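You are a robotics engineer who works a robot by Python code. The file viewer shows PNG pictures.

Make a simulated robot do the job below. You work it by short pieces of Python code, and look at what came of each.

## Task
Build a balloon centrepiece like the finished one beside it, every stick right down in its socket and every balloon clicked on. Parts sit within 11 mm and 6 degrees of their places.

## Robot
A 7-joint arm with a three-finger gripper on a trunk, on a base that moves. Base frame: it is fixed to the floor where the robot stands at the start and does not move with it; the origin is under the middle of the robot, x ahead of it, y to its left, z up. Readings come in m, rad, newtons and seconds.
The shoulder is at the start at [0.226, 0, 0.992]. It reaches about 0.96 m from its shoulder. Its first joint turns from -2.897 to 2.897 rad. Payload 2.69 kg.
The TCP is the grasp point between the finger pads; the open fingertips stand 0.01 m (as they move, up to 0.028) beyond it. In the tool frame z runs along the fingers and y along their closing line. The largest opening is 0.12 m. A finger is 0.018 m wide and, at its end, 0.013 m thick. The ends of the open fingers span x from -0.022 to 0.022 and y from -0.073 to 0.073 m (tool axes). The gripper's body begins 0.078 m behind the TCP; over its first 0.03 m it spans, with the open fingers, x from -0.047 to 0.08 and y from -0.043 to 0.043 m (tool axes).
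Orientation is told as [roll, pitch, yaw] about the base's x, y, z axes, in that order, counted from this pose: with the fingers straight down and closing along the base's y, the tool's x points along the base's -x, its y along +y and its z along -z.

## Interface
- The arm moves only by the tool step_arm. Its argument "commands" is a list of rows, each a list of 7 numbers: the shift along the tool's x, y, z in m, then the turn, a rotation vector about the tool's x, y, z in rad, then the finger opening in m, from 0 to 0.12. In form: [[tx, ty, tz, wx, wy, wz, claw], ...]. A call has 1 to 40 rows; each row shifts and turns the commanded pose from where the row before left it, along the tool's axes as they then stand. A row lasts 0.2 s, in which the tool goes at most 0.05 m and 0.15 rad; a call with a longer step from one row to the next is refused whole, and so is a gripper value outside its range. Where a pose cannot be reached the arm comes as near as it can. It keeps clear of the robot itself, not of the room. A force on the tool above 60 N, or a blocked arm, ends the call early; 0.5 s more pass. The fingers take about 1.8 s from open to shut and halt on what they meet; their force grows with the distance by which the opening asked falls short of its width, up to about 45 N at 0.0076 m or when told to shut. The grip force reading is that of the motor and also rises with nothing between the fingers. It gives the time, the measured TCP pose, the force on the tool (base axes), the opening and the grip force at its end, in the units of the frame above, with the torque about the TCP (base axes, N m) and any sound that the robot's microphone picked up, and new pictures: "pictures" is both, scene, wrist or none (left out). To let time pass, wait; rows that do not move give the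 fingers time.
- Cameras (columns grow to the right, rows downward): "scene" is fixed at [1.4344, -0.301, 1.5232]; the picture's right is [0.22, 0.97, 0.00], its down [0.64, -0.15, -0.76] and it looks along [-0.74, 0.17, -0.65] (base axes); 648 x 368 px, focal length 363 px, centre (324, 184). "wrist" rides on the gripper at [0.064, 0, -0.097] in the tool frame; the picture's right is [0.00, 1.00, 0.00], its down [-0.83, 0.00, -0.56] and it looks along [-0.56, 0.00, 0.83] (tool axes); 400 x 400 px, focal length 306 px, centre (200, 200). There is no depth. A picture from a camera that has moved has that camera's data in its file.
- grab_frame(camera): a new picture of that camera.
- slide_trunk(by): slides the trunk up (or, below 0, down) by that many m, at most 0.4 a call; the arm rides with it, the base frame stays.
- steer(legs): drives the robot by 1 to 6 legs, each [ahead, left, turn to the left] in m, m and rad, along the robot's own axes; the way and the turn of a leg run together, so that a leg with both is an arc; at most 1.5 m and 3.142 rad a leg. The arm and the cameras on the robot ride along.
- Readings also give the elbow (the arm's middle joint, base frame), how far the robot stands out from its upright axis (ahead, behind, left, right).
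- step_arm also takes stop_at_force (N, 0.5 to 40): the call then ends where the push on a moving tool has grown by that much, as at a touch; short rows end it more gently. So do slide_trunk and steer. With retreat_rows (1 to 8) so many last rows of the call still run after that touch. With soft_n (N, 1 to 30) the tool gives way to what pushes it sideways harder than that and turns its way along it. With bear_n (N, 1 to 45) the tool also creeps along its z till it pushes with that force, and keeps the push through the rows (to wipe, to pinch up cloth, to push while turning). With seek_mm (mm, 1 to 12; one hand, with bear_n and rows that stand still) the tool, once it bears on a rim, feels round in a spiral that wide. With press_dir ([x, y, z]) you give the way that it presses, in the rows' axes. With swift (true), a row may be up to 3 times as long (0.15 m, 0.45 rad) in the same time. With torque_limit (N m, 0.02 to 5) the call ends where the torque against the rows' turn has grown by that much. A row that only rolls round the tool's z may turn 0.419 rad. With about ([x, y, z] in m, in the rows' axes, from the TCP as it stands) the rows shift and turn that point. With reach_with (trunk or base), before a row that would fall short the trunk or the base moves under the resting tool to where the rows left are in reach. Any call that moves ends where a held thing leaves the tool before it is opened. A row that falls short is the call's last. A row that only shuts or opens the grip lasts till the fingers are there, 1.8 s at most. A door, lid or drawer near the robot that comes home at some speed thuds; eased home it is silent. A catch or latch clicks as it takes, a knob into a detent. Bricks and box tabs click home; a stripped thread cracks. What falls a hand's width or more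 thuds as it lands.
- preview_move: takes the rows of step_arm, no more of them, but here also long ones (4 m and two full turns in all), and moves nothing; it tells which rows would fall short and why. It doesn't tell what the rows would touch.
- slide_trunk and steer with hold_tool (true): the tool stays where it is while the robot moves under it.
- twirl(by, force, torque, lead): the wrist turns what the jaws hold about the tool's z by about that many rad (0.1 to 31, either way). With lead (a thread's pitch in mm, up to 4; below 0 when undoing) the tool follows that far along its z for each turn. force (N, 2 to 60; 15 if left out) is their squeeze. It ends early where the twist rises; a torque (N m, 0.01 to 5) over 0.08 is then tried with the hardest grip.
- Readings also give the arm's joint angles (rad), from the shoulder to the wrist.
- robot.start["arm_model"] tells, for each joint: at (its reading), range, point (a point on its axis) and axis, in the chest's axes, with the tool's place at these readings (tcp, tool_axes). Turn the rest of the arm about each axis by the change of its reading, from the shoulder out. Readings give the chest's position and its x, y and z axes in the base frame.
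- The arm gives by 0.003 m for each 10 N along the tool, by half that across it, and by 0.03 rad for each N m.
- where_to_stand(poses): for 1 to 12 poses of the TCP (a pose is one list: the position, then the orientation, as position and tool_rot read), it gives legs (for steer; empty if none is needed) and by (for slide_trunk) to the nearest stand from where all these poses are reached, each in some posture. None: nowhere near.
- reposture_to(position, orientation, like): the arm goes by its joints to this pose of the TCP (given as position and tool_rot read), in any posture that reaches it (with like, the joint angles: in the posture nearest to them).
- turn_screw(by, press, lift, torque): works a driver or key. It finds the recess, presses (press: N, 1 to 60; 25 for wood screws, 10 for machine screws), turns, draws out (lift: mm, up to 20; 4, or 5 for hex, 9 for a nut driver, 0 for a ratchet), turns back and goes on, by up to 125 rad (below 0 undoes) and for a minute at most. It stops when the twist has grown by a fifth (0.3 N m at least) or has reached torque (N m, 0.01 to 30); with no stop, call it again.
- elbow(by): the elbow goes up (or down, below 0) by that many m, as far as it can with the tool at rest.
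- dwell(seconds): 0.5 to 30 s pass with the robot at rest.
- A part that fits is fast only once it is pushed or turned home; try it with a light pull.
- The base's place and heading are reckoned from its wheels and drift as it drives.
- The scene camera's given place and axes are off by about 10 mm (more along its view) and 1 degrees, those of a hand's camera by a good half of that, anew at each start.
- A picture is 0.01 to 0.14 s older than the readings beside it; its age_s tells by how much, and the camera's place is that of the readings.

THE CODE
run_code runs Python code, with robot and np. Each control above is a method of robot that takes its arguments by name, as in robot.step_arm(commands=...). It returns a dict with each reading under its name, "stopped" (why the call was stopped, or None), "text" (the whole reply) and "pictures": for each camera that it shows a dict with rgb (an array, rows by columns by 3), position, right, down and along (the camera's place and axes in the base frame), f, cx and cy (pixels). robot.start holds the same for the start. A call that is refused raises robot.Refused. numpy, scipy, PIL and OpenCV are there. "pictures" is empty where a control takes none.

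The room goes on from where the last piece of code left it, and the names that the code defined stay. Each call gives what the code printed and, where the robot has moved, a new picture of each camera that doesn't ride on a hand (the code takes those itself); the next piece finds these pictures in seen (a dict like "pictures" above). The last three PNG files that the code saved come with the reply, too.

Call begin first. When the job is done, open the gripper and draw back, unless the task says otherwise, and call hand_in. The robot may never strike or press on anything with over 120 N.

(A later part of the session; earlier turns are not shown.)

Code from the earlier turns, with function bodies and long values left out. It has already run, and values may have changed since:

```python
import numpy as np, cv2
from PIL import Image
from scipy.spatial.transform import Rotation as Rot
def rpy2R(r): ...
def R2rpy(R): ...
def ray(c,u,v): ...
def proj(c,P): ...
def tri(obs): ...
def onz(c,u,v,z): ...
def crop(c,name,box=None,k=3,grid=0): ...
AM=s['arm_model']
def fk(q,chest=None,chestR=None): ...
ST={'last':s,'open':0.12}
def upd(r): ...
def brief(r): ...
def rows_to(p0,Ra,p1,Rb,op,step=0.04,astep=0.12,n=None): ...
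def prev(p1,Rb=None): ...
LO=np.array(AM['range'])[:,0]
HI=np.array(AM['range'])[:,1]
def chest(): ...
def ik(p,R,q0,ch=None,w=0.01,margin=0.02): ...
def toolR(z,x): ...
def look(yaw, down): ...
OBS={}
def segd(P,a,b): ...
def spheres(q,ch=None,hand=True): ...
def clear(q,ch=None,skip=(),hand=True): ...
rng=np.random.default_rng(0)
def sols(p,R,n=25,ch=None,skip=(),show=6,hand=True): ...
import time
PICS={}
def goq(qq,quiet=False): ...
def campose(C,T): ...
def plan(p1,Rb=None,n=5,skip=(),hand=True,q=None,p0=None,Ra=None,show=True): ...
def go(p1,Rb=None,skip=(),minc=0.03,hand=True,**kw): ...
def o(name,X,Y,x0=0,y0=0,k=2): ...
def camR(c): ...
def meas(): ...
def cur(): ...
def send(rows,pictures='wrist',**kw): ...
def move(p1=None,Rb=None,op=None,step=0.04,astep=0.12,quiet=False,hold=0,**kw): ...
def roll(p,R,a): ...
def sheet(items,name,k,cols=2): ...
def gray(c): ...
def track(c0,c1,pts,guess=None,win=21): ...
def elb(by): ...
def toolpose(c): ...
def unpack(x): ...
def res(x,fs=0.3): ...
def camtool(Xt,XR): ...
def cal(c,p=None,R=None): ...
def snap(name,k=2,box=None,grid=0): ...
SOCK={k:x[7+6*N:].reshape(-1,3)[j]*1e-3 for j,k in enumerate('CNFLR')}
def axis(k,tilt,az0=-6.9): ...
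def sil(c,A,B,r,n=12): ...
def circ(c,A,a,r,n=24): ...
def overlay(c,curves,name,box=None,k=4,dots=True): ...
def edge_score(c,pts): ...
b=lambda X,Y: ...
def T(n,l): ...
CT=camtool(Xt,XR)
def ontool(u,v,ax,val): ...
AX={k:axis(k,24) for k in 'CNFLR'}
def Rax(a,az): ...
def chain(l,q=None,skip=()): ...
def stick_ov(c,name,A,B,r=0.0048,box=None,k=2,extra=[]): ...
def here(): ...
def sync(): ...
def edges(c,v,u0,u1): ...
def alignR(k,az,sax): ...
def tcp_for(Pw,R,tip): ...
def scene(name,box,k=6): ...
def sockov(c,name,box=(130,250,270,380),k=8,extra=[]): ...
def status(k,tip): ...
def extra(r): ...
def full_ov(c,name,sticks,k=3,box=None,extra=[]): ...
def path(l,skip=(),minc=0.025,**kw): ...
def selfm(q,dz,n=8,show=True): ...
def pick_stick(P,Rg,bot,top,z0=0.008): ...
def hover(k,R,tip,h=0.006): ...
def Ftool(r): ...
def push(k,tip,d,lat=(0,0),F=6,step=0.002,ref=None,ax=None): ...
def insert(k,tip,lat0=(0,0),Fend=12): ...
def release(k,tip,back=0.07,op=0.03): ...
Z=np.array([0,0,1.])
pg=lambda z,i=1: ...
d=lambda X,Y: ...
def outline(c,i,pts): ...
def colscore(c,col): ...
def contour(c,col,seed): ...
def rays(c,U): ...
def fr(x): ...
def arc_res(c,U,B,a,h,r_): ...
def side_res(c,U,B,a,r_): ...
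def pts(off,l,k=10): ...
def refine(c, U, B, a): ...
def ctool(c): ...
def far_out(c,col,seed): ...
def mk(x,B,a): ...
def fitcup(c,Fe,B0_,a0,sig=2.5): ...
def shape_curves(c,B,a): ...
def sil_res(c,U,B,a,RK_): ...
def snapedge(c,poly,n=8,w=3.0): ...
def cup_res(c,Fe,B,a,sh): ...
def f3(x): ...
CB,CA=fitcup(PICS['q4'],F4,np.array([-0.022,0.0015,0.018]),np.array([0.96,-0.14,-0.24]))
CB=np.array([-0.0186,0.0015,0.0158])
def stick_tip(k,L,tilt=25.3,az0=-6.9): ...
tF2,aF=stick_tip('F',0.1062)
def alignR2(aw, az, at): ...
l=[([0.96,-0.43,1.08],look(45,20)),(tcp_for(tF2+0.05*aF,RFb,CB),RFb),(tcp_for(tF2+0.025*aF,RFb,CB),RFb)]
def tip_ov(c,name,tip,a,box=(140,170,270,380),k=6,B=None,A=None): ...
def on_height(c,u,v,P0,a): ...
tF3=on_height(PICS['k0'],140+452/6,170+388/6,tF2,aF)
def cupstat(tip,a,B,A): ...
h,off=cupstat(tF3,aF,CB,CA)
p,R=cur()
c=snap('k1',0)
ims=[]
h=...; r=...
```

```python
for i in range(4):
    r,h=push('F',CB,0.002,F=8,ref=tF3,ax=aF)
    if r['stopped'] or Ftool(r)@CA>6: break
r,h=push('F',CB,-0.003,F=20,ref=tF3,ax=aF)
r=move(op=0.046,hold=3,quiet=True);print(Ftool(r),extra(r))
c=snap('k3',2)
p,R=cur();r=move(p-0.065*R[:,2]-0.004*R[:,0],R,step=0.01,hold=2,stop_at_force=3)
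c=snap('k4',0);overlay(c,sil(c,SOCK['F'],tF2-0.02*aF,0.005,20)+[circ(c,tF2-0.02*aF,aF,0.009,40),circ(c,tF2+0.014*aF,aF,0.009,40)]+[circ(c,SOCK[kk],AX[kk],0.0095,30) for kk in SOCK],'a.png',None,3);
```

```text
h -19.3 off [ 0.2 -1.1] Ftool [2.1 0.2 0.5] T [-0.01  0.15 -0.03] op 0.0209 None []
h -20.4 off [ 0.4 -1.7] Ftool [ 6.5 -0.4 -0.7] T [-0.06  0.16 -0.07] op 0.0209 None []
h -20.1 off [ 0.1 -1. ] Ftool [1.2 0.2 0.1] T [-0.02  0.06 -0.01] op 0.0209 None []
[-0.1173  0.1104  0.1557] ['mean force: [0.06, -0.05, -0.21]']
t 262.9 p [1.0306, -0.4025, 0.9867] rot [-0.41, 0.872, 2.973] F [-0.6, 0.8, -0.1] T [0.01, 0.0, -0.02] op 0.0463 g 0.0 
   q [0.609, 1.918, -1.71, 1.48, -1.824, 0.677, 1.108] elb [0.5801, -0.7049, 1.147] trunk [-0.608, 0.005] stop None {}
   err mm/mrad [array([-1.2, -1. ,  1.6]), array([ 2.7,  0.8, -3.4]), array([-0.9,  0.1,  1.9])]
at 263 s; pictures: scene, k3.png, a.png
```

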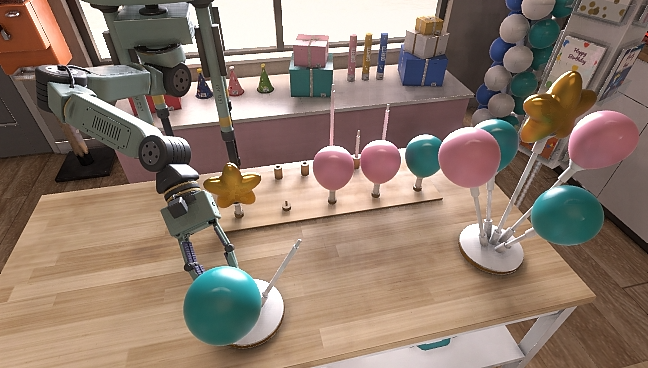

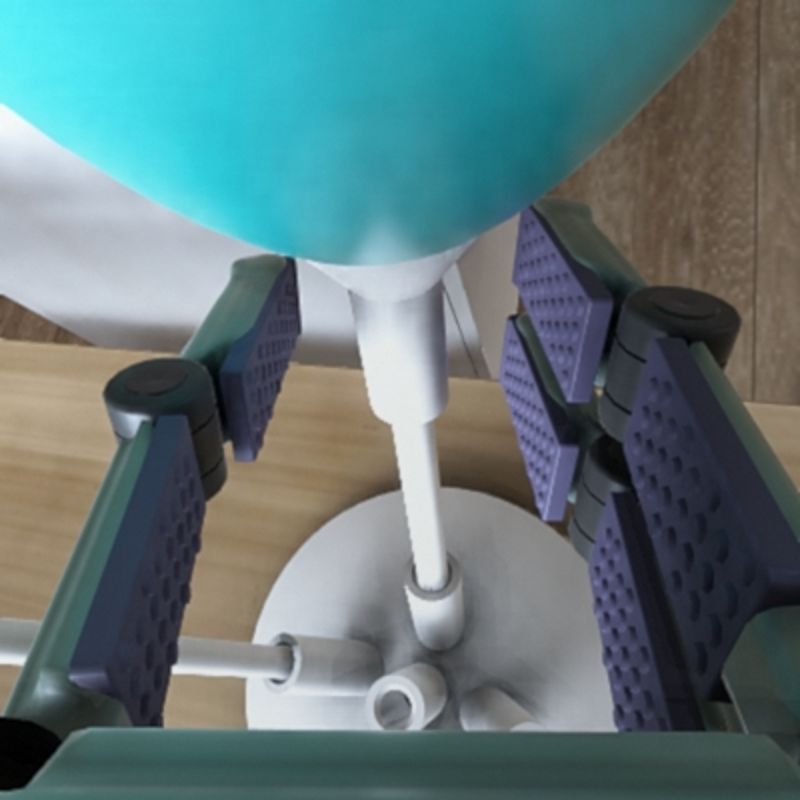

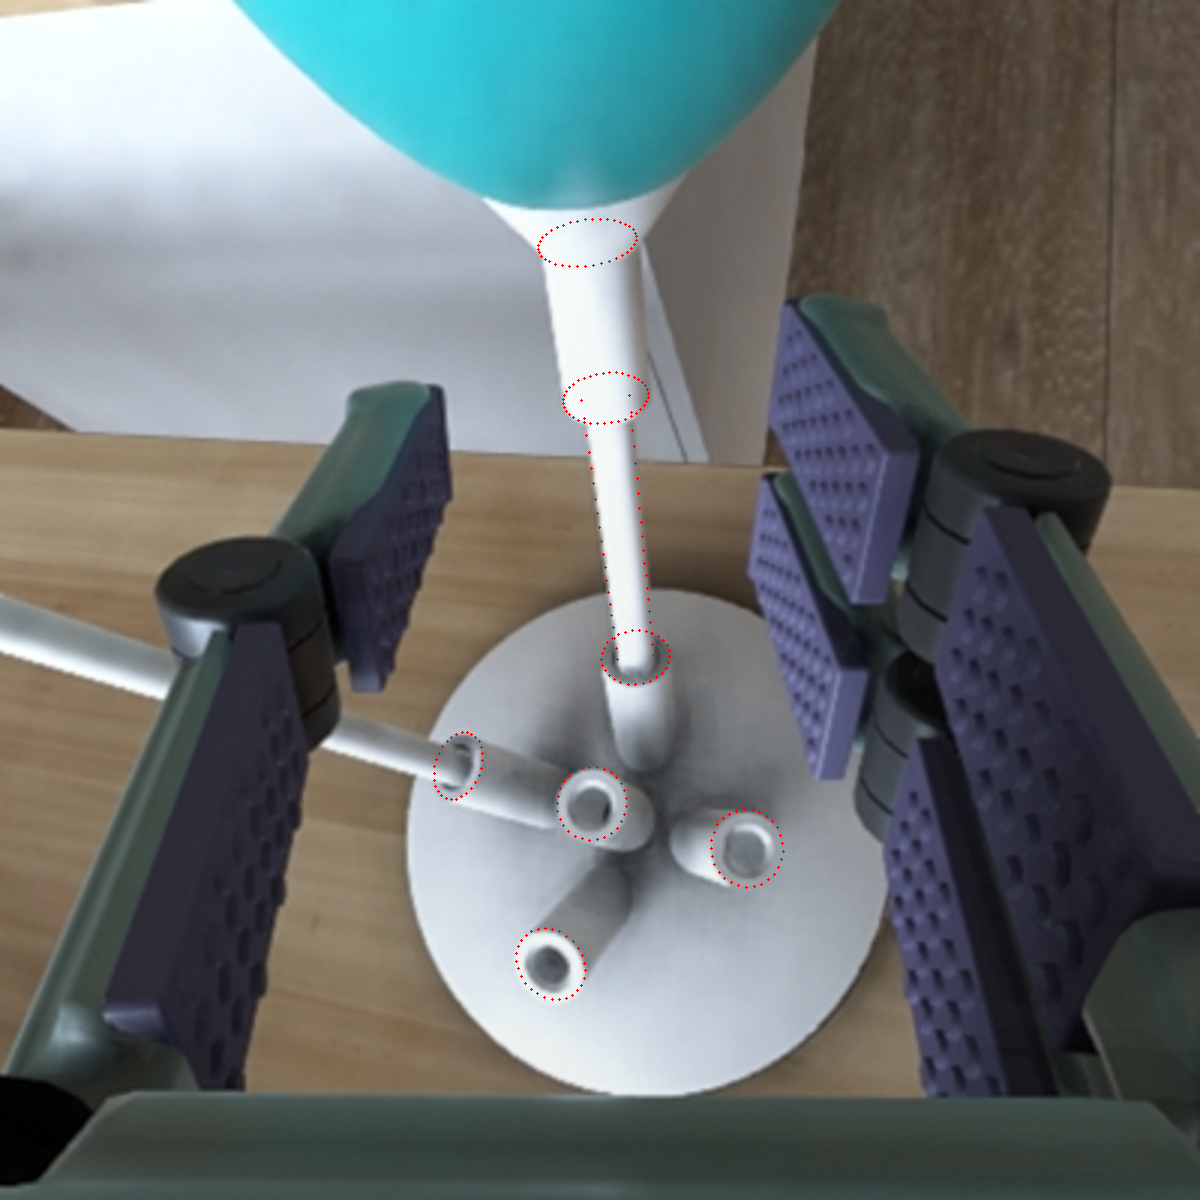

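```python
def ball_obs(k,L,tilt=25.3):
    t,a=stick_tip(k,L,tilt);OBS['B'+k]=(t-0.02*a+0.09*a,t-0.02*a+0.118*a,0.056);OBS['cup'+k]=(t-0.02*a,t+0.03*a,0.018)
ball_obs('F',0.106)
move(op=0.032,quiet=True)
Rg=look(72,0);P=np.array([0.5615,-0.0615,0.92])
l=[([0.93,-0.43,1.06],look(35,15)),([0.80,-0.40,1.10],look(55,0)),([0.66,-0.26,1.08],look(66,0)),([0.56,-0.17,1.0],look(76,0)),(P-0.06*Rg[:,2],Rg)]
chain(l+[(P-0.008*Rg[:,2],Rg),(P+[0,0,0.06],Rg)],skip=('s2','h2'));
```

```text
plan (0.026, 'BF-fing') err 0.0000 [ 1.03  1.89 -1.55  1.92 -2.22  0.3   1.  ] elb [ 0.48 -0.81  1.14]
plan (0.113, 'b0t-palm') err 0.0000 [ 1.25  1.76 -1.46  2.19 -2.29 -0.04  0.93] elb [ 0.42 -0.86  1.1 ]
plan (0.068, 'b0t-palm') err 0.0000 [ 1.    1.46 -1.35  2.51 -2.47  0.4   0.97] elb [ 0.5  -0.82  1.  ]
plan (0.062, 'table-elbow') err 0.0719 [ 0.76  1.24 -1.6   2.55 -2.79  0.45  0.96] elb [ 0.55 -0.75  0.91]
plan (-0.08, 'table-elbow') err 0.0646 [ 0.8   0.53 -1.81  2.51 -2.84  0.71  0.3 ] elb [ 0.43 -0.64  0.72]
plan (-0.074, 'table-elbow') err 0.0000 [ 0.5   0.44 -1.55  2.38 -2.84  0.74  0.22] elb [ 0.43 -0.58  0.7 ]
plan (-0.08, 'table-elbow') err 0.0000 [ 0.23  0.58 -1.28  2.4  -2.83  0.89  0.37] elb [ 0.49 -0.55  0.73]
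at 264 s; pictures: scene
```

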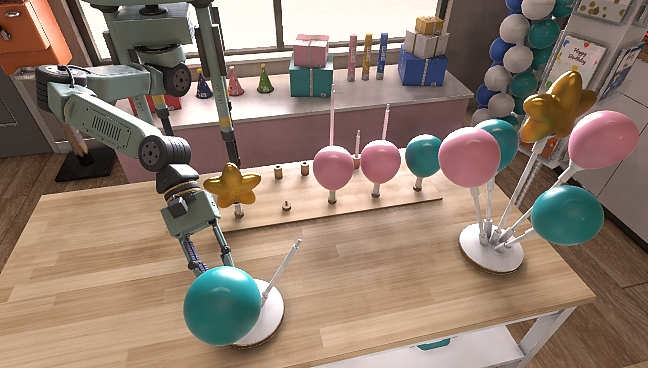

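```python
HI2=HI.copy()
def chain2(l,q=None,skip=()):
    p0,Ra=cur()
    if q is None:q=np.array(ST['last']['joint angles'])
    for it in l:
        if np.isscalar(it):
            q1=q
            for dz in np.arange(0.02,it+1e-6,0.02):
                qq=selfm(q1,0.02,n=1,show=False)
                if qq[1]>2.02: break
                q1=qq
            q=q1;print('elbow',q.round(2),fk(q,*chest())[2][3].round(2))
        else:
            w_,em,q=plan(it[0],it[1],q=q,p0=p0,Ra=Ra,skip=skip,n=6);p0,Ra=np.array(it[0],float),it[1]
    return q
def path(l,skip=(),minc=0.025,**kw):
    for it in l:
        if np.isscalar(it):
            r=upd(robot.elbow(by=it));print('elbow',r['joint angles'],r['elbow']);continue
        r=go(it[0],it[1],quiet=True,skip=skip,minc=minc,**kw)
        if r is None or r['stopped']:
            print('PATH ENDED',r and r['stopped']);return None
    brief(r);return r
l=[([0.95,-0.43,1.04],look(30,20)),([0.88,-0.40,1.08],look(35,-8)),0.2,([0.76,-0.26,1.09],look(48,-5)),0.2,([0.60,-0.14,1.07],look(68,0)),([0.555,-0.135,1.0],look(74,0)),(P-0.06*Rg[:,2],Rg)]
chain2(l+[(P-0.008*Rg[:,2],Rg),(P+[0,0,0.06],Rg)],skip=('s2','h2'));
```

```text
plan (0.023, 'BF-fing') err 0.0000 [ 0.96  1.92 -1.59  1.87 -2.19  0.41  1.03] elb [ 0.5  -0.79  1.15]
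plan (0.065, 'table-elbow') err 0.0001 [ 1.    1.22 -1.32  2.14 -2.84  0.49  0.98] elb [ 0.49 -0.81  0.92]
elbow [ 1.01  1.25 -1.33  2.14 -2.84  0.48  1.01] [ 0.49 -0.81  0.93]
plan (0.052, 'b0t-wrist') err 0.0000 [ 0.8   1.27 -1.31  2.37 -2.83  0.71  1.06] elb [ 0.54 -0.76  0.93]
elbow [ 0.82  1.34 -1.33  2.36 -2.84  0.69  1.14] [ 0.54 -0.77  0.96]
plan (0.061, 'b0t-palm') err 0.0000 [ 0.54  1.37 -1.36  2.51 -2.79  0.79  1.16] elb [ 0.6  -0.69  0.97]
plan (0.012, 'table-elbow') err 0.0324 [ 0.59  1.08 -1.54  2.55 -2.84  0.68  0.88] elb [ 0.56 -0.69  0.86]
plan (-0.08, 'table-elbow') err 0.0272 [ 0.8   0.53 -1.81  2.51 -2.84  0.71  0.3 ] elb [ 0.43 -0.64  0.72]
plan (-0.074, 'table-elbow') err 0.0000 [ 0.5   0.44 -1.55  2.38 -2.84  0.74  0.22] elb [ 0.43 -0.58  0.7 ]
plan (-0.08, 'table-elbow') err 0.0000 [ 0.23  0.58 -1.28  2.4  -2.83  0.89  0.37] elb [ 0.49 -0.55  0.73]
at 264 s; pictures: none, as the robot has not moved
```

```python
for yw,dn in((60,20),(70,12)):
    l=[([0.985,-0.43,1.01],look(30,30)),([0.88,-0.43,1.08],look(yw,dn)),([0.80,-0.40,1.10],look(yw+5,5)),([0.70,-0.26,1.10],look(58,3)),0.15,([0.60,-0.14,1.07],look(68,0)),([0.555,-0.135,1.0],look(74,0)),(P-0.06*Rg[:,2],Rg)]
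    chain2(l+[(P-0.008*Rg[:,2],Rg),(P+[0,0,0.06],Rg)],skip=('s2','h2'));print()
```

```text
plan (0.018, 'BF-fing') err 0.0001 [ 0.83  1.94 -1.66  1.68 -1.73  0.47  0.6 ] elb [ 0.53 -0.76  1.16]
plan (0.078, 'BF-fing') err 0.0001 [ 1.01  1.54 -1.21  1.77 -1.11  0.77 -0.41] elb [ 0.5  -0.82  1.03]
plan (0.116, 'table-elbow') err 0.0000 [ 1.11  1.35 -1.18  2.05 -1.12  0.59 -0.43] elb [ 0.47 -0.84  0.97]
plan (0.083, 'b0t-palm') err 0.0004 [ 0.84  1.29 -1.16  2.44 -2.32  0.74  0.75] elb [ 0.54 -0.78  0.94]
elbow [ 0.98  1.7  -1.33  2.44 -2.66  0.47  1.35] [ 0.51 -0.81  1.08]
plan (0.088, 'b0t-palm') err 0.0001 [ 0.56  1.45 -1.38  2.51 -2.84  0.77  1.27] elb [ 0.6  -0.7   0.99]
plan (0.012, 'table-elbow') err 0.0324 [ 0.59  1.08 -1.54  2.55 -2.84  0.68  0.88] elb [ 0.56 -0.69  0.86]
plan (-0.08, 'table-elbow') err 0.0272 [ 0.8   0.53 -1.81  2.51 -2.84  0.71  0.3 ] elb [ 0.43 -0.64  0.72]
plan (-0.074, 'table-elbow') err 0.0000 [ 0.5   0.44 -1.55  2.38 -2.84  0.74  0.22] elb [ 0.43 -0.58  0.7 ]
plan (-0.08, 'table-elbow') err 0.0000 [ 0.23  0.58 -1.28  2.4  -2.83  0.89  0.37] elb [ 0.49 -0.55  0.73]

plan (0.018, 'BF-fing') err 0.0001 [ 0.83  1.94 -1.66  1.68 -1.73  0.47  0.6 ] elb [ 0.53 -0.76  1.16]
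plan (0.078, 'BF-fing') err 0.0002 [ 0.93  1.36 -1.1   1.65 -0.97  0.91 -0.7 ] elb [ 0.52 -0.8   0.97]
plan (0.088, 'table-elbow') err 0.0000 [ 1.01  1.26 -1.08  1.91 -0.95  0.82 -0.65] elb [ 0.49 -0.82  0.94]
plan (0.083, 'b0t-palm') err 0.0004 [ 0.83  1.27 -1.15  2.44 -2.3   0.76  0.72] elb [ 0.54 -0.77  0.94]
elbow [ 0.97  1.67 -1.32  2.44 -2.62  0.48  1.3 ] [ 0.51 -0.81  1.08]
plan (0.088, 'b0t-palm') err 0.0001 [ 0.56  1.45 -1.38  2.51 -2.84  0.77  1.27] elb [ 0.6  -0.7   0.99]
plan (0.012, 'table-elbow') err 0.0324 [ 0.59  1.08 -1.54  2.55 -2.84  0.68  0.88] elb [ 0.56 -0.69  0.86]
plan (-0.08, 'table-elbow') err 0.0272 [ 0.8   0.53 -1.81  2.51 -2.84  0.71  0.3 ] elb [ 0.43 -0.64  0.72]
plan (-0.074, 'table-elbow') err 0.0000 [ 0.5   0.44 -1.55  2.38 -2.84  0.74  0.22] elb [ 0.43 -0.58  0.7 ]
plan (-0.08, 'table-elbow') err 0.0000 [ 0.23  0.58 -1.28  2.4  -2.83  0.89  0.37] elb [ 0.49 -0.55  0.73]
at 264 s; pictures: none, as the robot has not moved
```

```python
PT=np.array(AM['point']);AXJ=np.array(AM['axis']);AXJ/=np.linalg.norm(AXJ,axis=1)[:,None];AT=np.array(AM['at']);TC0=np.array(AM['tcp']);TR0=np.array(AM['tool_axes']).T
KK=np.array([[[0,-a[2],a[1]],[a[2],0,-a[0]],[-a[1],a[0],0]] for a in AXJ]);K2=KK@KK;I3=np.eye(3)
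def fk(q,chest=None,chestR=None):
    d=np.asarray(q)-AT;Rs=I3+np.sin(d)[:,None,None]*KK+(1-np.cos(d))[:,None,None]*K2
    R=I3 if chestR is None else chestR;t=np.zeros(3) if chest is None else chest;P=np.empty((7,3));A=np.empty((7,3))
    for i in range(7):
        P[i]=R@PT[i]+t;A[i]=R@AXJ[i];R=R@Rs[i];t=P[i]-R@PT[i]
    return R@TC0+t,R@TR0,P,A
def sim_seg(q,p0,Ra,p1,Rb,ch):
    rv=Rot.from_matrix(Ra.T@Rb).as_rotvec();n=int(max(2,np.linalg.norm(p1-p0)/0.012,np.linalg.norm(rv)/0.04));Q=[]
    Rs=Ra@Rot.from_rotvec(np.linspace(0,1,n+1)[1:,None]*rv).as_matrix()
    for i in range(n+1):
        j=min(i,n-1);p=p0+(p1-p0)*(j+1)/n;t,TR,P,A=fk(q,*ch);E=Rs[j]@TR.T
        e=np.r_[p-t,0.5*(E[2,1]-E[1,2]),0.5*(E[0,2]-E[2,0]),0.5*(E[1,0]-E[0,1])];J=np.r_[np.cross(A,t-P).T,A.T]
        q=q+J.T@np.linalg.solve(J@J.T+1e-6*np.eye(6),e);Q.append(q)
    return Q
def sim_elb(q,dz,ch):
    z0=fk(q,*ch)[2][3][2];Q=[q];t0,R0_,_,_=fk(q,*ch)
    for i in range(80):
        t,TR,P,A=fk(q,*ch);J=np.r_[np.cross(A,t-P).T,A.T];nv=np.linalg.svd(J)[2][-1];g=np.cross(A[:3],P[3]-P[:3])[:,2]@nv[:3]
        if (P[3][2]-z0-dz)*np.sign(dz)>0 or abs(g)<0.003: break
        E=R0_@TR.T;e=np.r_[t0-t,0.5*(E[2,1]-E[1,2]),0.5*(E[0,2]-E[2,0]),0.5*(E[1,0]-E[0,1])]
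        q2=q+nv*np.sign(g*dz)*0.05+J.T@np.linalg.solve(J@J.T+1e-6*np.eye(6),e)
        if (q2[1]>2.0 and dz>0) or (np.minimum(q2-LO,HI-q2)<0.1).any(): break
        q=q2;Q.append(q)
    return Q
def clear_many(Q,ch,skip=(),held=None):
    C=[];rad=None
    for q in Q:
        t,TR,P,_=fk(q,*ch)
        L=[P[1]+(P[3]-P[1])*np.linspace(0.4,1,4)[:,None],P[3][None],P[3]+(P[5]-P[3])*np.linspace(0,1,7)[:,None],P[5]+(t-P[5])*np.linspace(0,0.5,3)[:,None],t+HANDS@TR.T]
        rr=[0.065]*4+[0.08]+[0.06]*7+[0.05]*3+[0.03]*len(HANDS)
        if held is not None: L.append(t+held[:,:3]@TR.T);rr+=list(held[:,3])
        C.append(np.vstack(L))
    rad=np.tile(rr,len(Q));C=np.vstack(C)
    e=np.maximum(np.maximum(np.array([0.45,-0.97,0.7])-C,C-np.array([1.15,0.43,0.785])),0);best=((np.linalg.norm(e,axis=1)-rad).min(),'table')
    for k,(a,b,r_) in OBS.items():
        if k not in skip: best=min(best,((segd(C,a,b)-rad-r_).min(),k))
    return best
HANDS=np.array([[x_,y_,-0.1] for x_ in(-0.02,0.02,0.055) for y_ in(-0.018,0.018)]+[[0,0,z_] for z_ in(-0.06,-0.03,0)])
def simulate(l,skip=(),held=None,q=None,show=False):
    ch=chest();p0,Ra=cur();q=np.array(ST['last']['joint angles']) if q is None else q;QQ=[]
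    for it in l:
        if np.isscalar(it): Q=sim_elb(q,it,ch)
        else: Q=sim_seg(q,p0,Ra,np.array(it[0],float),it[1],ch);p0,Ra=np.array(it[0],float),it[1]
        q=Q[-1];m=np.minimum(np.array(Q)-LO,HI-np.array(Q)).min()
        if show: print('  ',it if np.isscalar(it) else np.round(it[0],3),q.round(2),'elb',fk(q,*ch)[2][3].round(2),'margin %.2f'%m,clear_many(Q[::2]+[q],ch,skip,held))
        if m<0 and not show: return -1,m,q,None
        QQ+=Q
    A=np.array(QQ);return clear_many(QQ[::3]+[q],ch,skip,held)[0],np.minimum(A-LO,HI-A).min(),q,A
def search(head,boxes,tail,skip=(),held=None,n=300,cap=0.05,tmax=60,score=None):
    best=(-9,None);t0=time.time()
    for i in range(n):
        mid=[]
        for lo,hi in boxes:
            v=rng.uniform(lo,hi);mid.append((v[:3].round(3),look(round(v[3]),round(v[4]))))
            if rng.random()<0.6: mid.append(float(round(rng.uniform(0.05,0.25),2)))
        cl,m,q,A=simulate(head+mid+tail,skip,held)
        if A is None: continue
        sc_=min(cl,cap)+0.1*min(m,0.15)-0.002*np.abs(np.diff(A,axis=0)).sum()/7*3+(score(q) if score else 0)
        if sc_>best[0]: best=(sc_,head+mid+tail)
        if time.time()-t0>tmax: break
    print('tried',i+1,'score',best[0])
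    if best[1]: simulate(best[1],skip,held,show=True)
    return best[1]
Rg=look(78,0)
p,R=cur()
l=search([(p-0.03*R[:,2]+[0,0,0.01],R)],[([0.8,-0.55,1.03,30,-5],[0.95,-0.38,1.15,80,25]),([0.72,-0.55,1.05,15,-10],[0.92,-0.3,1.15,70,15]),([0.62,-0.3,1.06,45,-10],[0.78,-0.15,1.14,75,10])],[([0.565,-0.15,1.06],look(78,0)),(P-0.06*Rg[:,2],Rg),(P-0.008*Rg[:,2],Rg),(P+[0,0,0.06],Rg)],skip=('s2','h2','BF'),n=600)
```

```text
tried 600 score 0.031238281564279782
   [ 1.009 -0.41   1.013] [ 0.67  1.97 -1.67  1.55 -1.78  0.71  1.11] elb [ 0.56 -0.72  1.17] margin 0.20 (np.float64(0.04057164545529553), 'cupF')
   [ 0.916 -0.469  1.132] [ 1.04  1.61 -1.2   1.73 -1.2   0.62 -0.25] elb [ 0.49 -0.83  1.06] margin 0.19 (np.float64(0.07053572519095831), 'cupF')
   0.13 [ 1.13  2.   -1.51  1.73 -0.31  0.34 -0.86] elb [ 0.45 -0.82  1.18] margin 0.17 (np.float64(0.19339425279405525), 'table')
   [ 0.82  -0.506  1.089] [ 1.44  1.75 -1.52  2.29 -0.43 -0.26 -0.98] elb [ 0.36 -0.88  1.09] margin 0.19 (np.float64(0.15424735294627556), 'b0')
   [ 0.717 -0.235  1.106] [ 0.91  1.96 -1.51  2.39 -0.26 -0.51 -0.95] elb [ 0.51 -0.78  1.17] margin 0.16 (np.float64(0.07320148422709907), 'b0t')
   0.19 [ 0.91  2.   -1.52  2.39 -0.31 -0.52 -0.88] elb [ 0.51 -0.78  1.18] margin 0.17 (np.float64(0.08231152918665136), 'b0t')
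   [ 0.565 -0.15   1.06 ] [ 0.69  1.96 -1.58  2.54 -0.37 -0.53 -0.91] elb [ 0.56 -0.72  1.17] margin 0.02 (np.float64(0.08247779346411147), 'b0t')
   [ 0.549 -0.12   0.92 ] [ 0.45  1.65 -2.    2.47 -0.68 -0.73 -1.07] elb [ 0.62 -0.67  1.04] margin 0.02 (np.float64(0.038884463924341445), 'h0')
   [ 0.56  -0.069  0.92 ] [ 0.3   1.64 -1.96  2.34 -0.6  -0.75 -1.08] elb [ 0.63 -0.62  1.04] margin 0.13 (np.float64(0.04057615471178695), 'h1')
   [ 0.562 -0.062  0.98 ] [ 0.3   1.79 -1.83  2.37 -0.43 -0.73 -1.06] elb [ 0.63 -0.61  1.1 ] margin 0.20 (np.float64(0.05169615018326287), 'h1')
at 264 s; pictures: none, as the robot has not moved
```

```python
def run(l,skip=(),held=None,minc=0.015,last_hold=2,**kw):
    for i,it in enumerate(l):
        if np.isscalar(it):
            r=upd(robot.elbow(by=it));print('elbow',r['joint angles'],r['elbow'],r['stopped']);continue
        cl,m,q,A=simulate([it],skip,held)
        t=prev(it[0],it[1])['text']
        if cl<minc or 'would fall short' in t: print('HELD BACK at',i,cl,m,t);return None
        r=move(it[0],it[1],quiet=True,hold=last_hold if i==len(l)-1 else 0,**kw)
        print(i,'cl %.3f'%cl,r['joint angles'],'elb',r['elbow'],r['stopped'],[e for e in extra(r) if not e.startswith('mean force')])
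        if r['stopped']: return None
    return r
l2=l[:6]+[([0.572,-0.145,1.05],look(82,0)),l[7]]
r=run(l2,skip=('s2','h2','BF'))
c=snap('p0',0);stick_ov(c,'a.png',[0.5615,-0.0615,0.8285],[0.5615,-0.0615,1.068],r=0.005,k=3,extra=[circ(c,np.array([0.5615,-0.0615,0.8285]),Z,0.013,40),circ(c,np.array([0.5622,0.025,0.8285]),Z,0.013,40)]);
```

```text
0 cl 0.041 [0.675, 1.909, -1.609, 1.553, -1.833, 0.756, 1.094] elb [0.5697, -0.7223, 1.1511] None []
1 cl 0.071 [1.033, 1.59, -1.178, 1.73, -1.229, 0.648, -0.244] elb [0.4889, -0.8327, 1.0522] None []
elbow [1.126, 1.977, -1.506, 1.731, -0.356, 0.349, -0.834] [0.4529, -0.8185, 1.1794] None
3 cl 0.154 [1.445, 1.758, -1.531, 2.292, -0.475, -0.265, -0.925] elb [0.3562, -0.883, 1.1023] None []
4 cl 0.073 [0.915, 1.965, -1.517, 2.391, -0.288, -0.515, -0.93] elb [0.5097, -0.7787, 1.17] None []
elbow [0.92, 2.138, -1.585, 2.391, -0.49, -0.579, -0.618] [0.4931, -0.7565, 1.2194] None
6 cl 0.082 [0.688, 1.881, -1.616, 2.485, -0.531, -0.419, -0.84] elb [0.5668, -0.7291, 1.1392] None []
7 cl 0.039 [0.45, 1.648, -2.014, 2.47, -0.698, -0.737, -1.066] elb [0.6212, -0.6689, 1.0454] None []
at 275 s; pictures: scene, a.png
```

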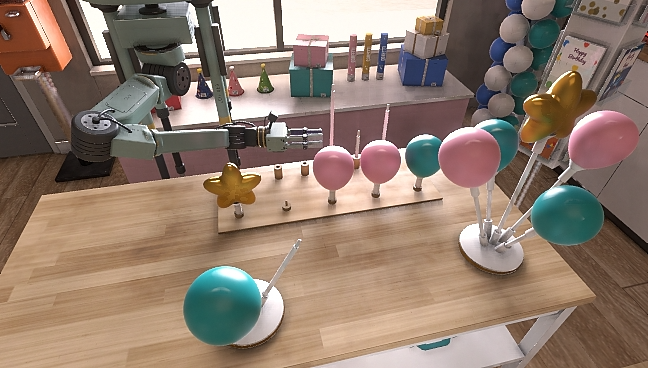

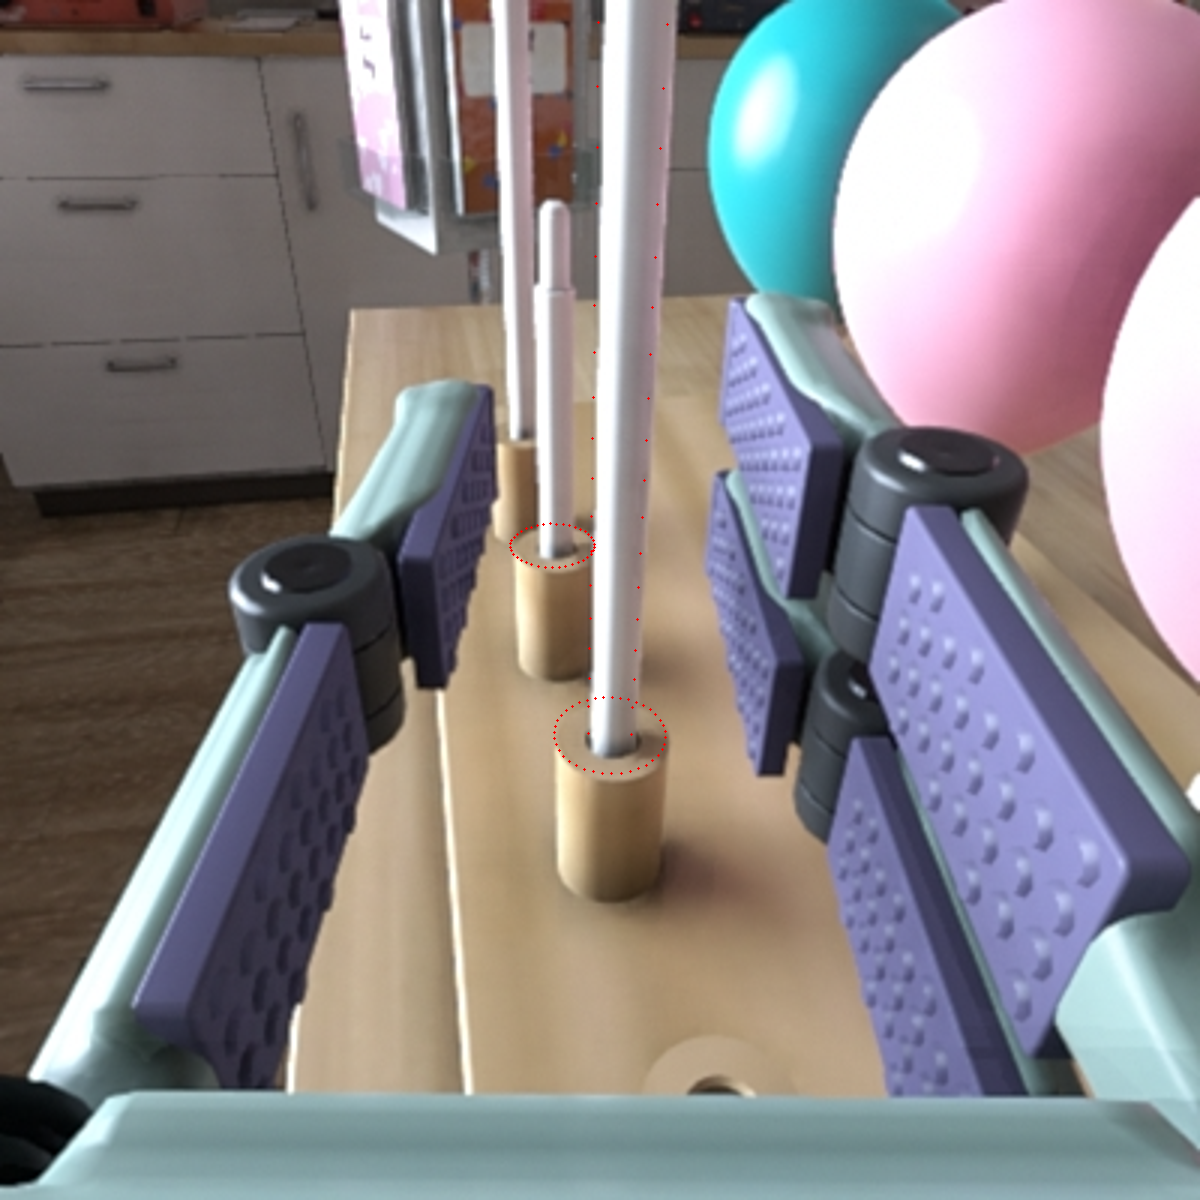

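```python
c=PICS['p0'];H2=onz(c,612/3,741/3,0.8285);H3=onz(c,555/3,549/3,0.8285);print(H2,H3)
TIP,SAX=pick_stick(np.r_[H2[:2]+[0.0005,0],0.92],Rg,np.r_[H2[:2],0.788],np.r_[H2[:2],1.068],z0=0.010)
```

```text
[ 0.5615 -0.064   0.8285] [0.5625 0.0224 0.8285]
stick in tool [-0.004  -0.0017  0.0101]
0.0094 31.9 [0.2, -0.4, 0.3]
bottom [-0.136  -0.0009  0.0099] top [ 0.144  -0.0007  0.0092]
t 283.3 p [0.5608, -0.0739, 0.983] rot [-2.996, 1.564, 1.507] F [-0.8, -0.3, -0.6] T [0.06, 0.0, 0.01] op 0.0094 g 32.0 
   q [0.337, 1.805, -1.829, 2.398, -0.445, -0.735, -1.035] elb [0.6265, -0.6244, 1.1034] trunk [-0.608, 0.005] stop None {}
   err mm/mrad [array([ 2.6, -0.4,  3. ]), array([ 6.8, -0.4,  0.1]), array([2.6, 0.7, 2.9])]
at 283 s; pictures: scene, a.png, b.png
```

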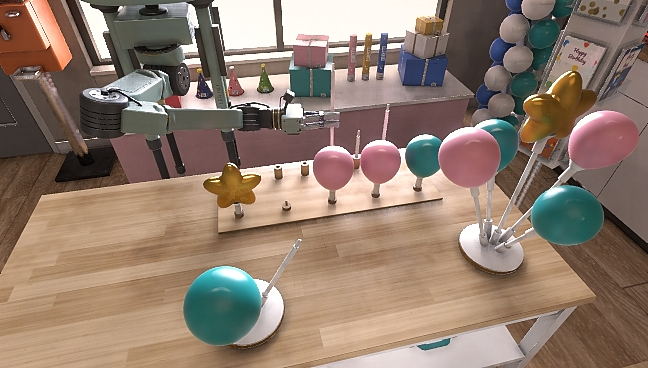

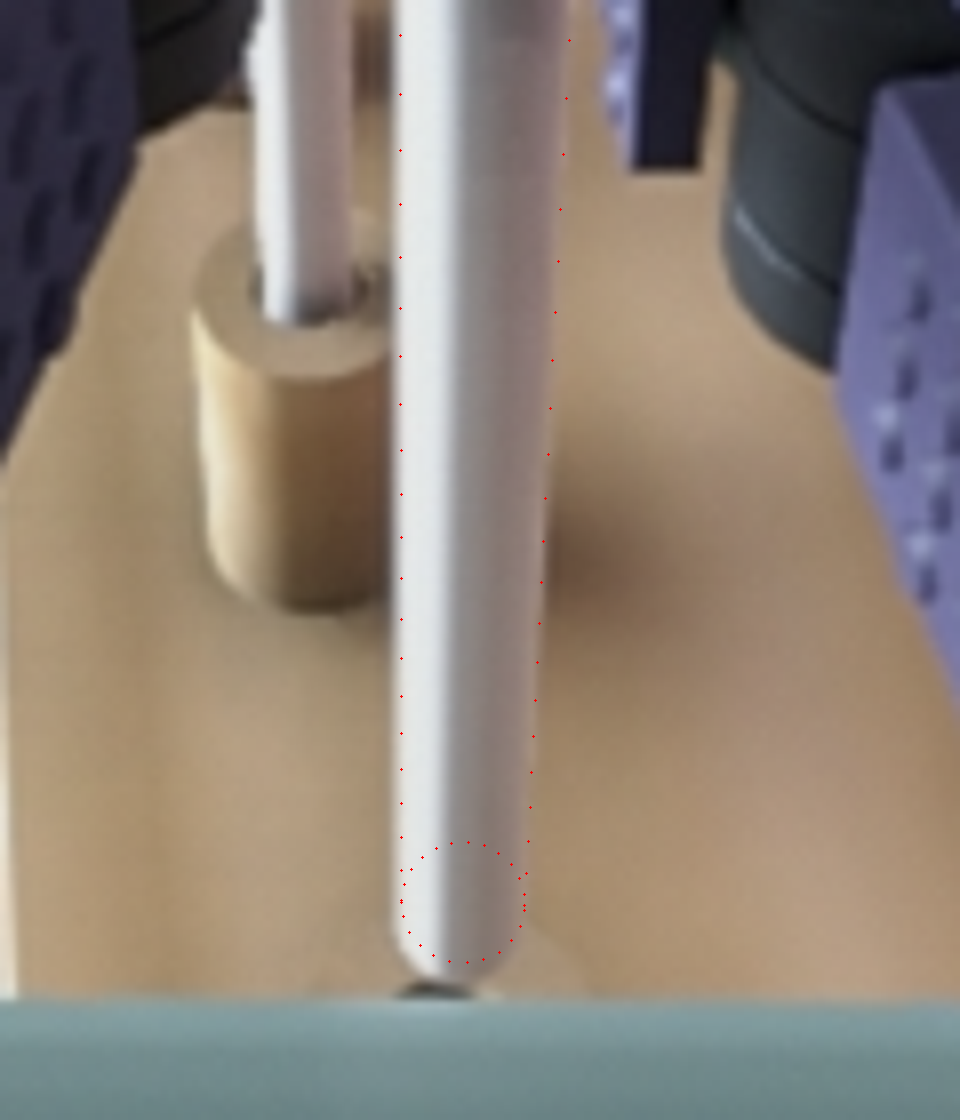

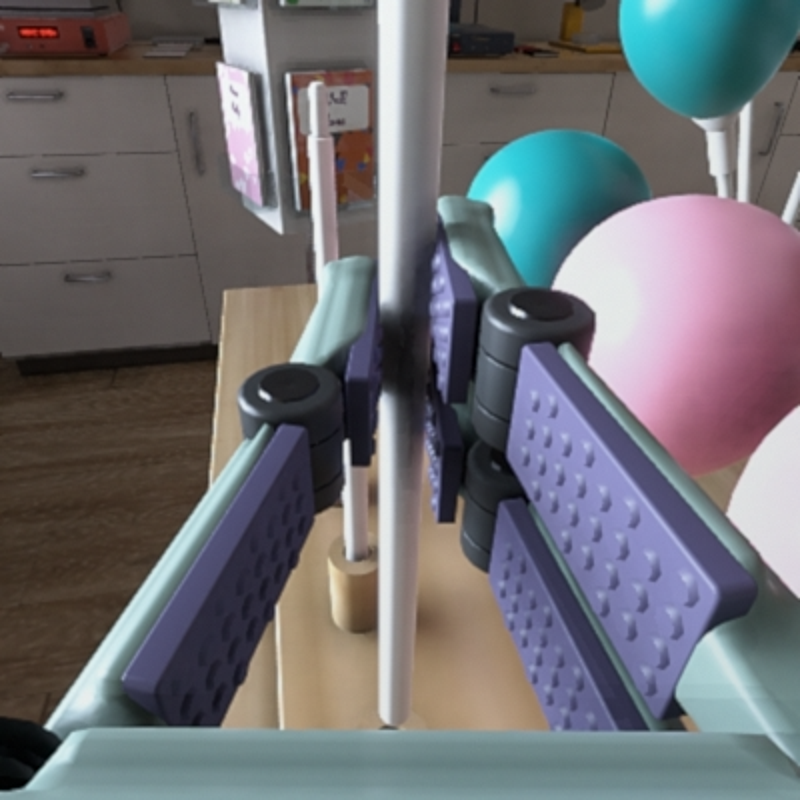

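```python
del OBS['s2']
TIP=np.array([-0.136,-0.0006,0.0084])
def held_stick(tip,L): return np.array([[tip[0]+u,0,tip[2],0.006] for u in np.linspace(0,L,12)])
HS=held_stick(TIP,0.30)
def alignR(k,az,sax):
    R=Rax(AX[k],az);v=np.cross(sax,[1,0,0]);return R@Rot.from_rotvec(v/max(np.linalg.norm(v),1e-9)*np.arcsin(np.linalg.norm(v))).as_matrix()
RC=alignR('C',38,SAX);p,R=cur()
pc=tcp_for(SOCK['C']+0.035*Z,RC,TIP)
l=search([(p+[0.01,-0.02,0.06],R)],[([0.62,-0.25,1.12,55,-5],[0.72,-0.15,1.17,80,5]),([0.78,-0.45,1.1,30,-5],[0.9,-0.33,1.17,60,10])],[(pc-0.05*RC[:,2]+[0,0,0.02],RC),(pc,RC),(pc-0.07*Z,RC)],skip=('base',),held=HS,n=200)
```

```text
tried 200 score 0.027352808736829652
   [ 0.568 -0.093  1.04 ] [ 0.46  1.93 -1.67  2.43 -0.33 -0.63 -0.98] elb [ 0.6  -0.66  1.15] margin 0.13 (np.float64(0.0176852390747401), 'h2')
   [ 0.683 -0.172  1.124] [ 0.77  1.99 -1.48  2.31 -0.28 -0.4  -0.89] elb [ 0.54 -0.74  1.18] margin 0.14 (np.float64(0.020318117531382497), 'b2')
   0.24 [ 0.77  1.99 -1.48  2.31 -0.28 -0.4  -0.89] elb [ 0.54 -0.74  1.18] margin 0.17 (np.float64(0.035482113850199164), 'b2')
   [ 0.859 -0.335  1.147] [ 1.    2.01 -1.52  2.09 -0.26 -0.36 -0.89] elb [ 0.48 -0.79  1.18] margin 0.16 (np.float64(0.040720954482993434), 'b2')
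   0.09 [ 1.    2.01 -1.52  2.09 -0.26 -0.36 -0.89] elb [ 0.48 -0.79  1.18] margin 0.16 (np.float64(0.13236598796805102), 'b0t')
   [ 0.962 -0.404  1.041] [ 0.92  1.75 -1.68  1.84 -0.44 -0.26 -0.97] elb [ 0.52 -0.8   1.09] margin 0.18 (np.float64(0.08108429884221821), 'BF')
   [ 1.001 -0.373  1.021] [ 0.78  1.69 -1.7   1.68 -0.47 -0.24 -0.98] elb [ 0.56 -0.77  1.07] margin 0.43 (np.float64(0.03765502098569796), 'BF')
   [ 1.001 -0.373  0.951] [ 0.78  1.5  -1.7   1.66 -0.61 -0.24 -1.03] elb [ 0.56 -0.77  1.  ] margin 0.51 (np.float64(0.024057835871410867), 'table')
at 283 s; pictures: none, as the robot has not moved
```

```python
l=[([0.58,-0.10,1.10],look(78,0)),([0.683,-0.185,1.15],l[1][1]),l[3],l[5],l[6]]
simulate(l,('base',),HS,show=True)
r=run(l,('base',),HS)
if r: hover('C',RC,TIP)
```

```text
[ 0.58 -0.1   1.1 ] [ 0.55  2.04 -1.51  2.39 -0.22 -0.51 -0.92] elb [ 0.57 -0.68  1.2 ] margin 0.12 (np.float64(0.017464173489087527), 'h2')
   [ 0.683 -0.185  1.15 ] [ 0.84  2.02 -1.4   2.31 -0.22 -0.34 -0.89] elb [ 0.52 -0.75  1.19] margin 0.12 (np.float64(0.04634738605833528), 'b2')
   [ 0.859 -0.335  1.147] [ 1.    2.   -1.52  2.09 -0.24 -0.36 -0.92] elb [ 0.49 -0.79  1.18] margin 0.15 (np.float64(0.06726656636241976), 'b2')
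   [ 0.962 -0.404  1.041] [ 0.92  1.74 -1.67  1.84 -0.42 -0.25 -1.  ] elb [ 0.52 -0.8   1.09] margin 0.19 (np.float64(0.08108429818582966), 'BF')
   [ 1.001 -0.373  1.021] [ 0.79  1.68 -1.69  1.68 -0.45 -0.24 -1.01] elb [ 0.56 -0.77  1.06] margin 0.44 (np.float64(0.03765502789523834), 'BF')
0 cl 0.017 [0.545, 1.965, -1.494, 2.393, -0.131, -0.503, -1.059] elb [0.5826, -0.6831, 1.1809] None []
1 cl 0.046 [0.827, 1.963, -1.386, 2.313, -0.11, -0.337, -1.031] elb [0.5307, -0.7592, 1.182] None []
2 cl 0.067 [0.998, 1.922, -1.494, 2.084, -0.148, -0.337, -1.065] elb [0.4892, -0.8028, 1.163] None []
3 cl 0.081 [0.93, 1.688, -1.641, 1.834, -0.319, -0.237, -1.138] elb [0.519, -0.8024, 1.0768] None []
4 cl 0.038 [0.791, 1.632, -1.655, 1.672, -0.353, -0.216, -1.15] elb [0.5578, -0.7713, 1.0535] None []
t 291.8 p [0.9997, -0.3713, 0.9914] rot [0.911, 1.563, -1.572] F [0.2, -0.6, 0.4] T [0.01, -0.02, 0.0] op 0.0094 g 32.2 
   q [0.791, 1.559, -1.67, 1.689, -0.41, -0.243, -1.178] elb [0.5583, -0.7694, 1.0271] trunk [-0.613, 0.0] stop None {}
   err mm/mrad [array([-1.3,  1.7, -0.8]), array([-6.3, -1.9, -4.6]), array([-2.2, -0.4, -0.6])]
tip above mouth 5.3 mm, off (tool y,z) [-0.9 -1.2] axis err mrad [0. 2. 5.]
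at 292 s; pictures: scene, i0.png, a.png, sc.png
```

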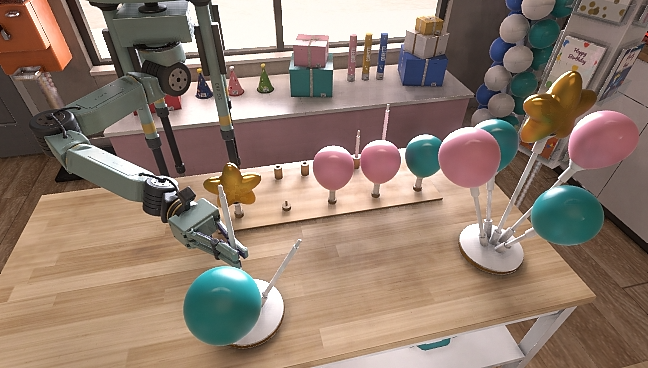

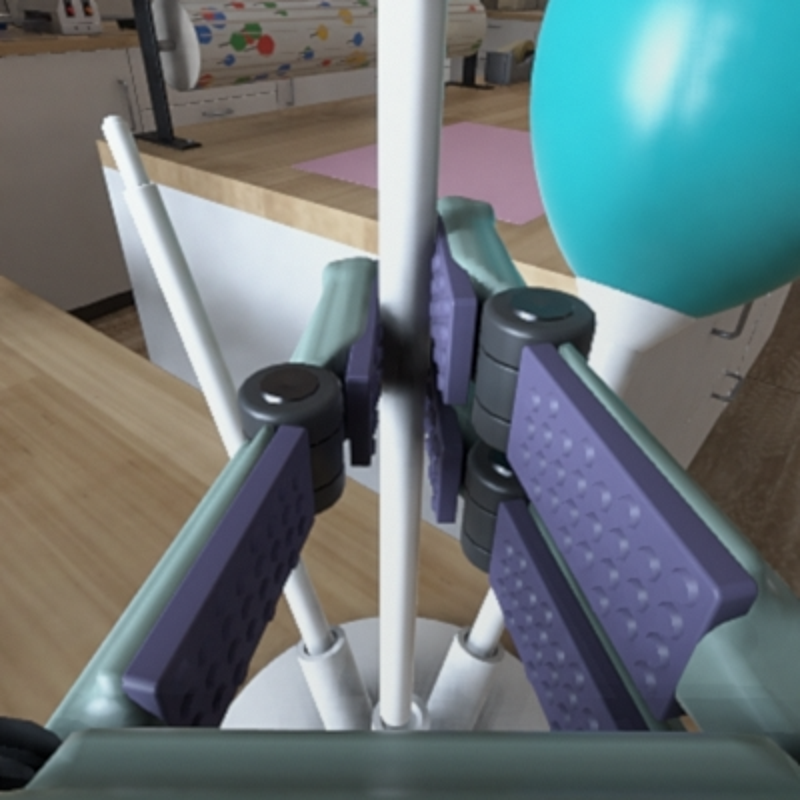

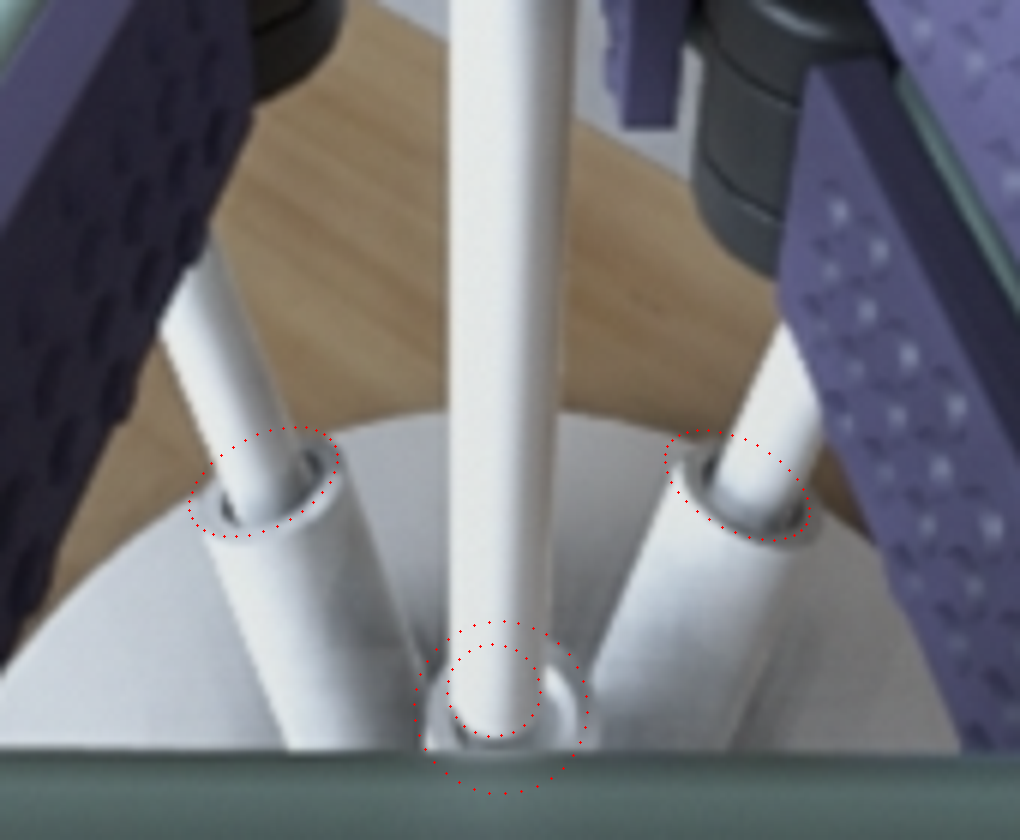

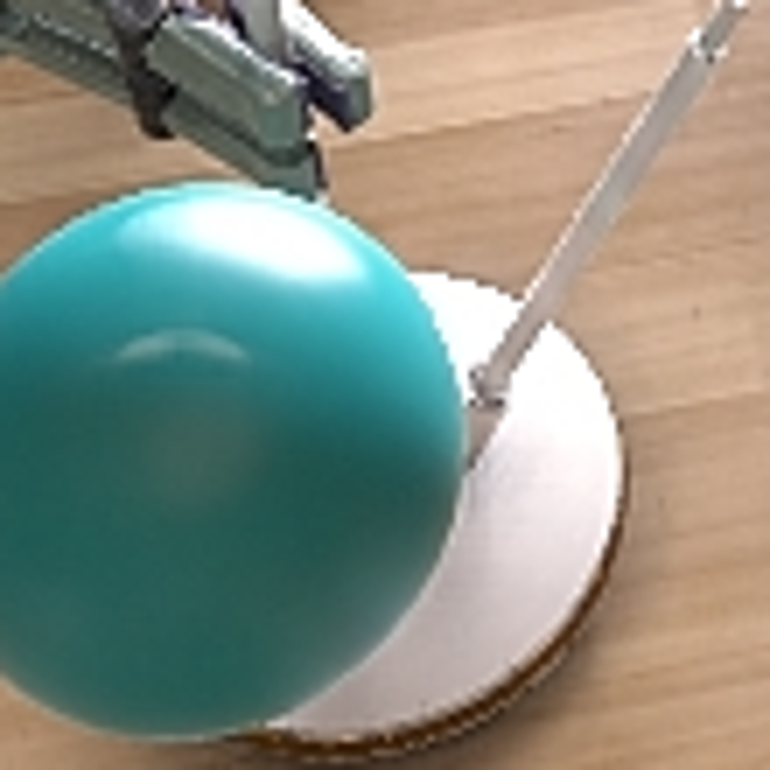

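```python
ok=insert('C',TIP,(0.0018,0.0004));print(ok)
c=snap('i1',2)
```

```text
h -0.7 off [ 0.1 -0.9] Ftool [-0.4 -0.1  0. ] T [ 0.01  0.01 -0.01] op 0.0094 None []
h -7.3 off [-0.8 -1.8] Ftool [-0.  -0.2  0. ] T [-0.01  0.02  0.01] op 0.0094 None []
h -13.6 off [-0.  -0.7] Ftool [-0.2  1.6 -0. ] T [-0.   -0.04 -0.11] op 0.0094 None []
h -19.1 off [-1.4 -0.3] Ftool [-0.2  0.6  0.2] T [-0.    0.03  0.01] op 0.0094 None []
h -25.7 off [-0.7 -0.5] Ftool [-0.2  0.6 -0.1] T [ 0.04 -0.04 -0.07] op 0.0094 None []
h -30.1 off [-0.5 -0.6] Ftool [-0.2  0.1 -0.5] T [ 0.03 -0.01 -0.02] op 0.0094 None []
h -32.2 off [-0.6 -1. ] Ftool [ 0.1  0.  -0.3] T [ 0.02 -0.01 -0.01] op 0.0094 None []
h -33.9 off [0.7 0.3] Ftool [ 2.8 -0.2 -0.6] T [ 0.   -0.04  0.02] op 0.0094 None []
h -33.9 off [0.9 0.3] Ftool [ 8.8 -0.4 -1.6] T [-0.01 -0.17  0.07] op 0.0094 None []
h -34.2 off [-1.  -0.5] Ftool [14.1  0.2 -0.7] T [-0.02 -0.06  0.03] op 0.0094 None []
True
at 308 s; pictures: scene, i1.png
```

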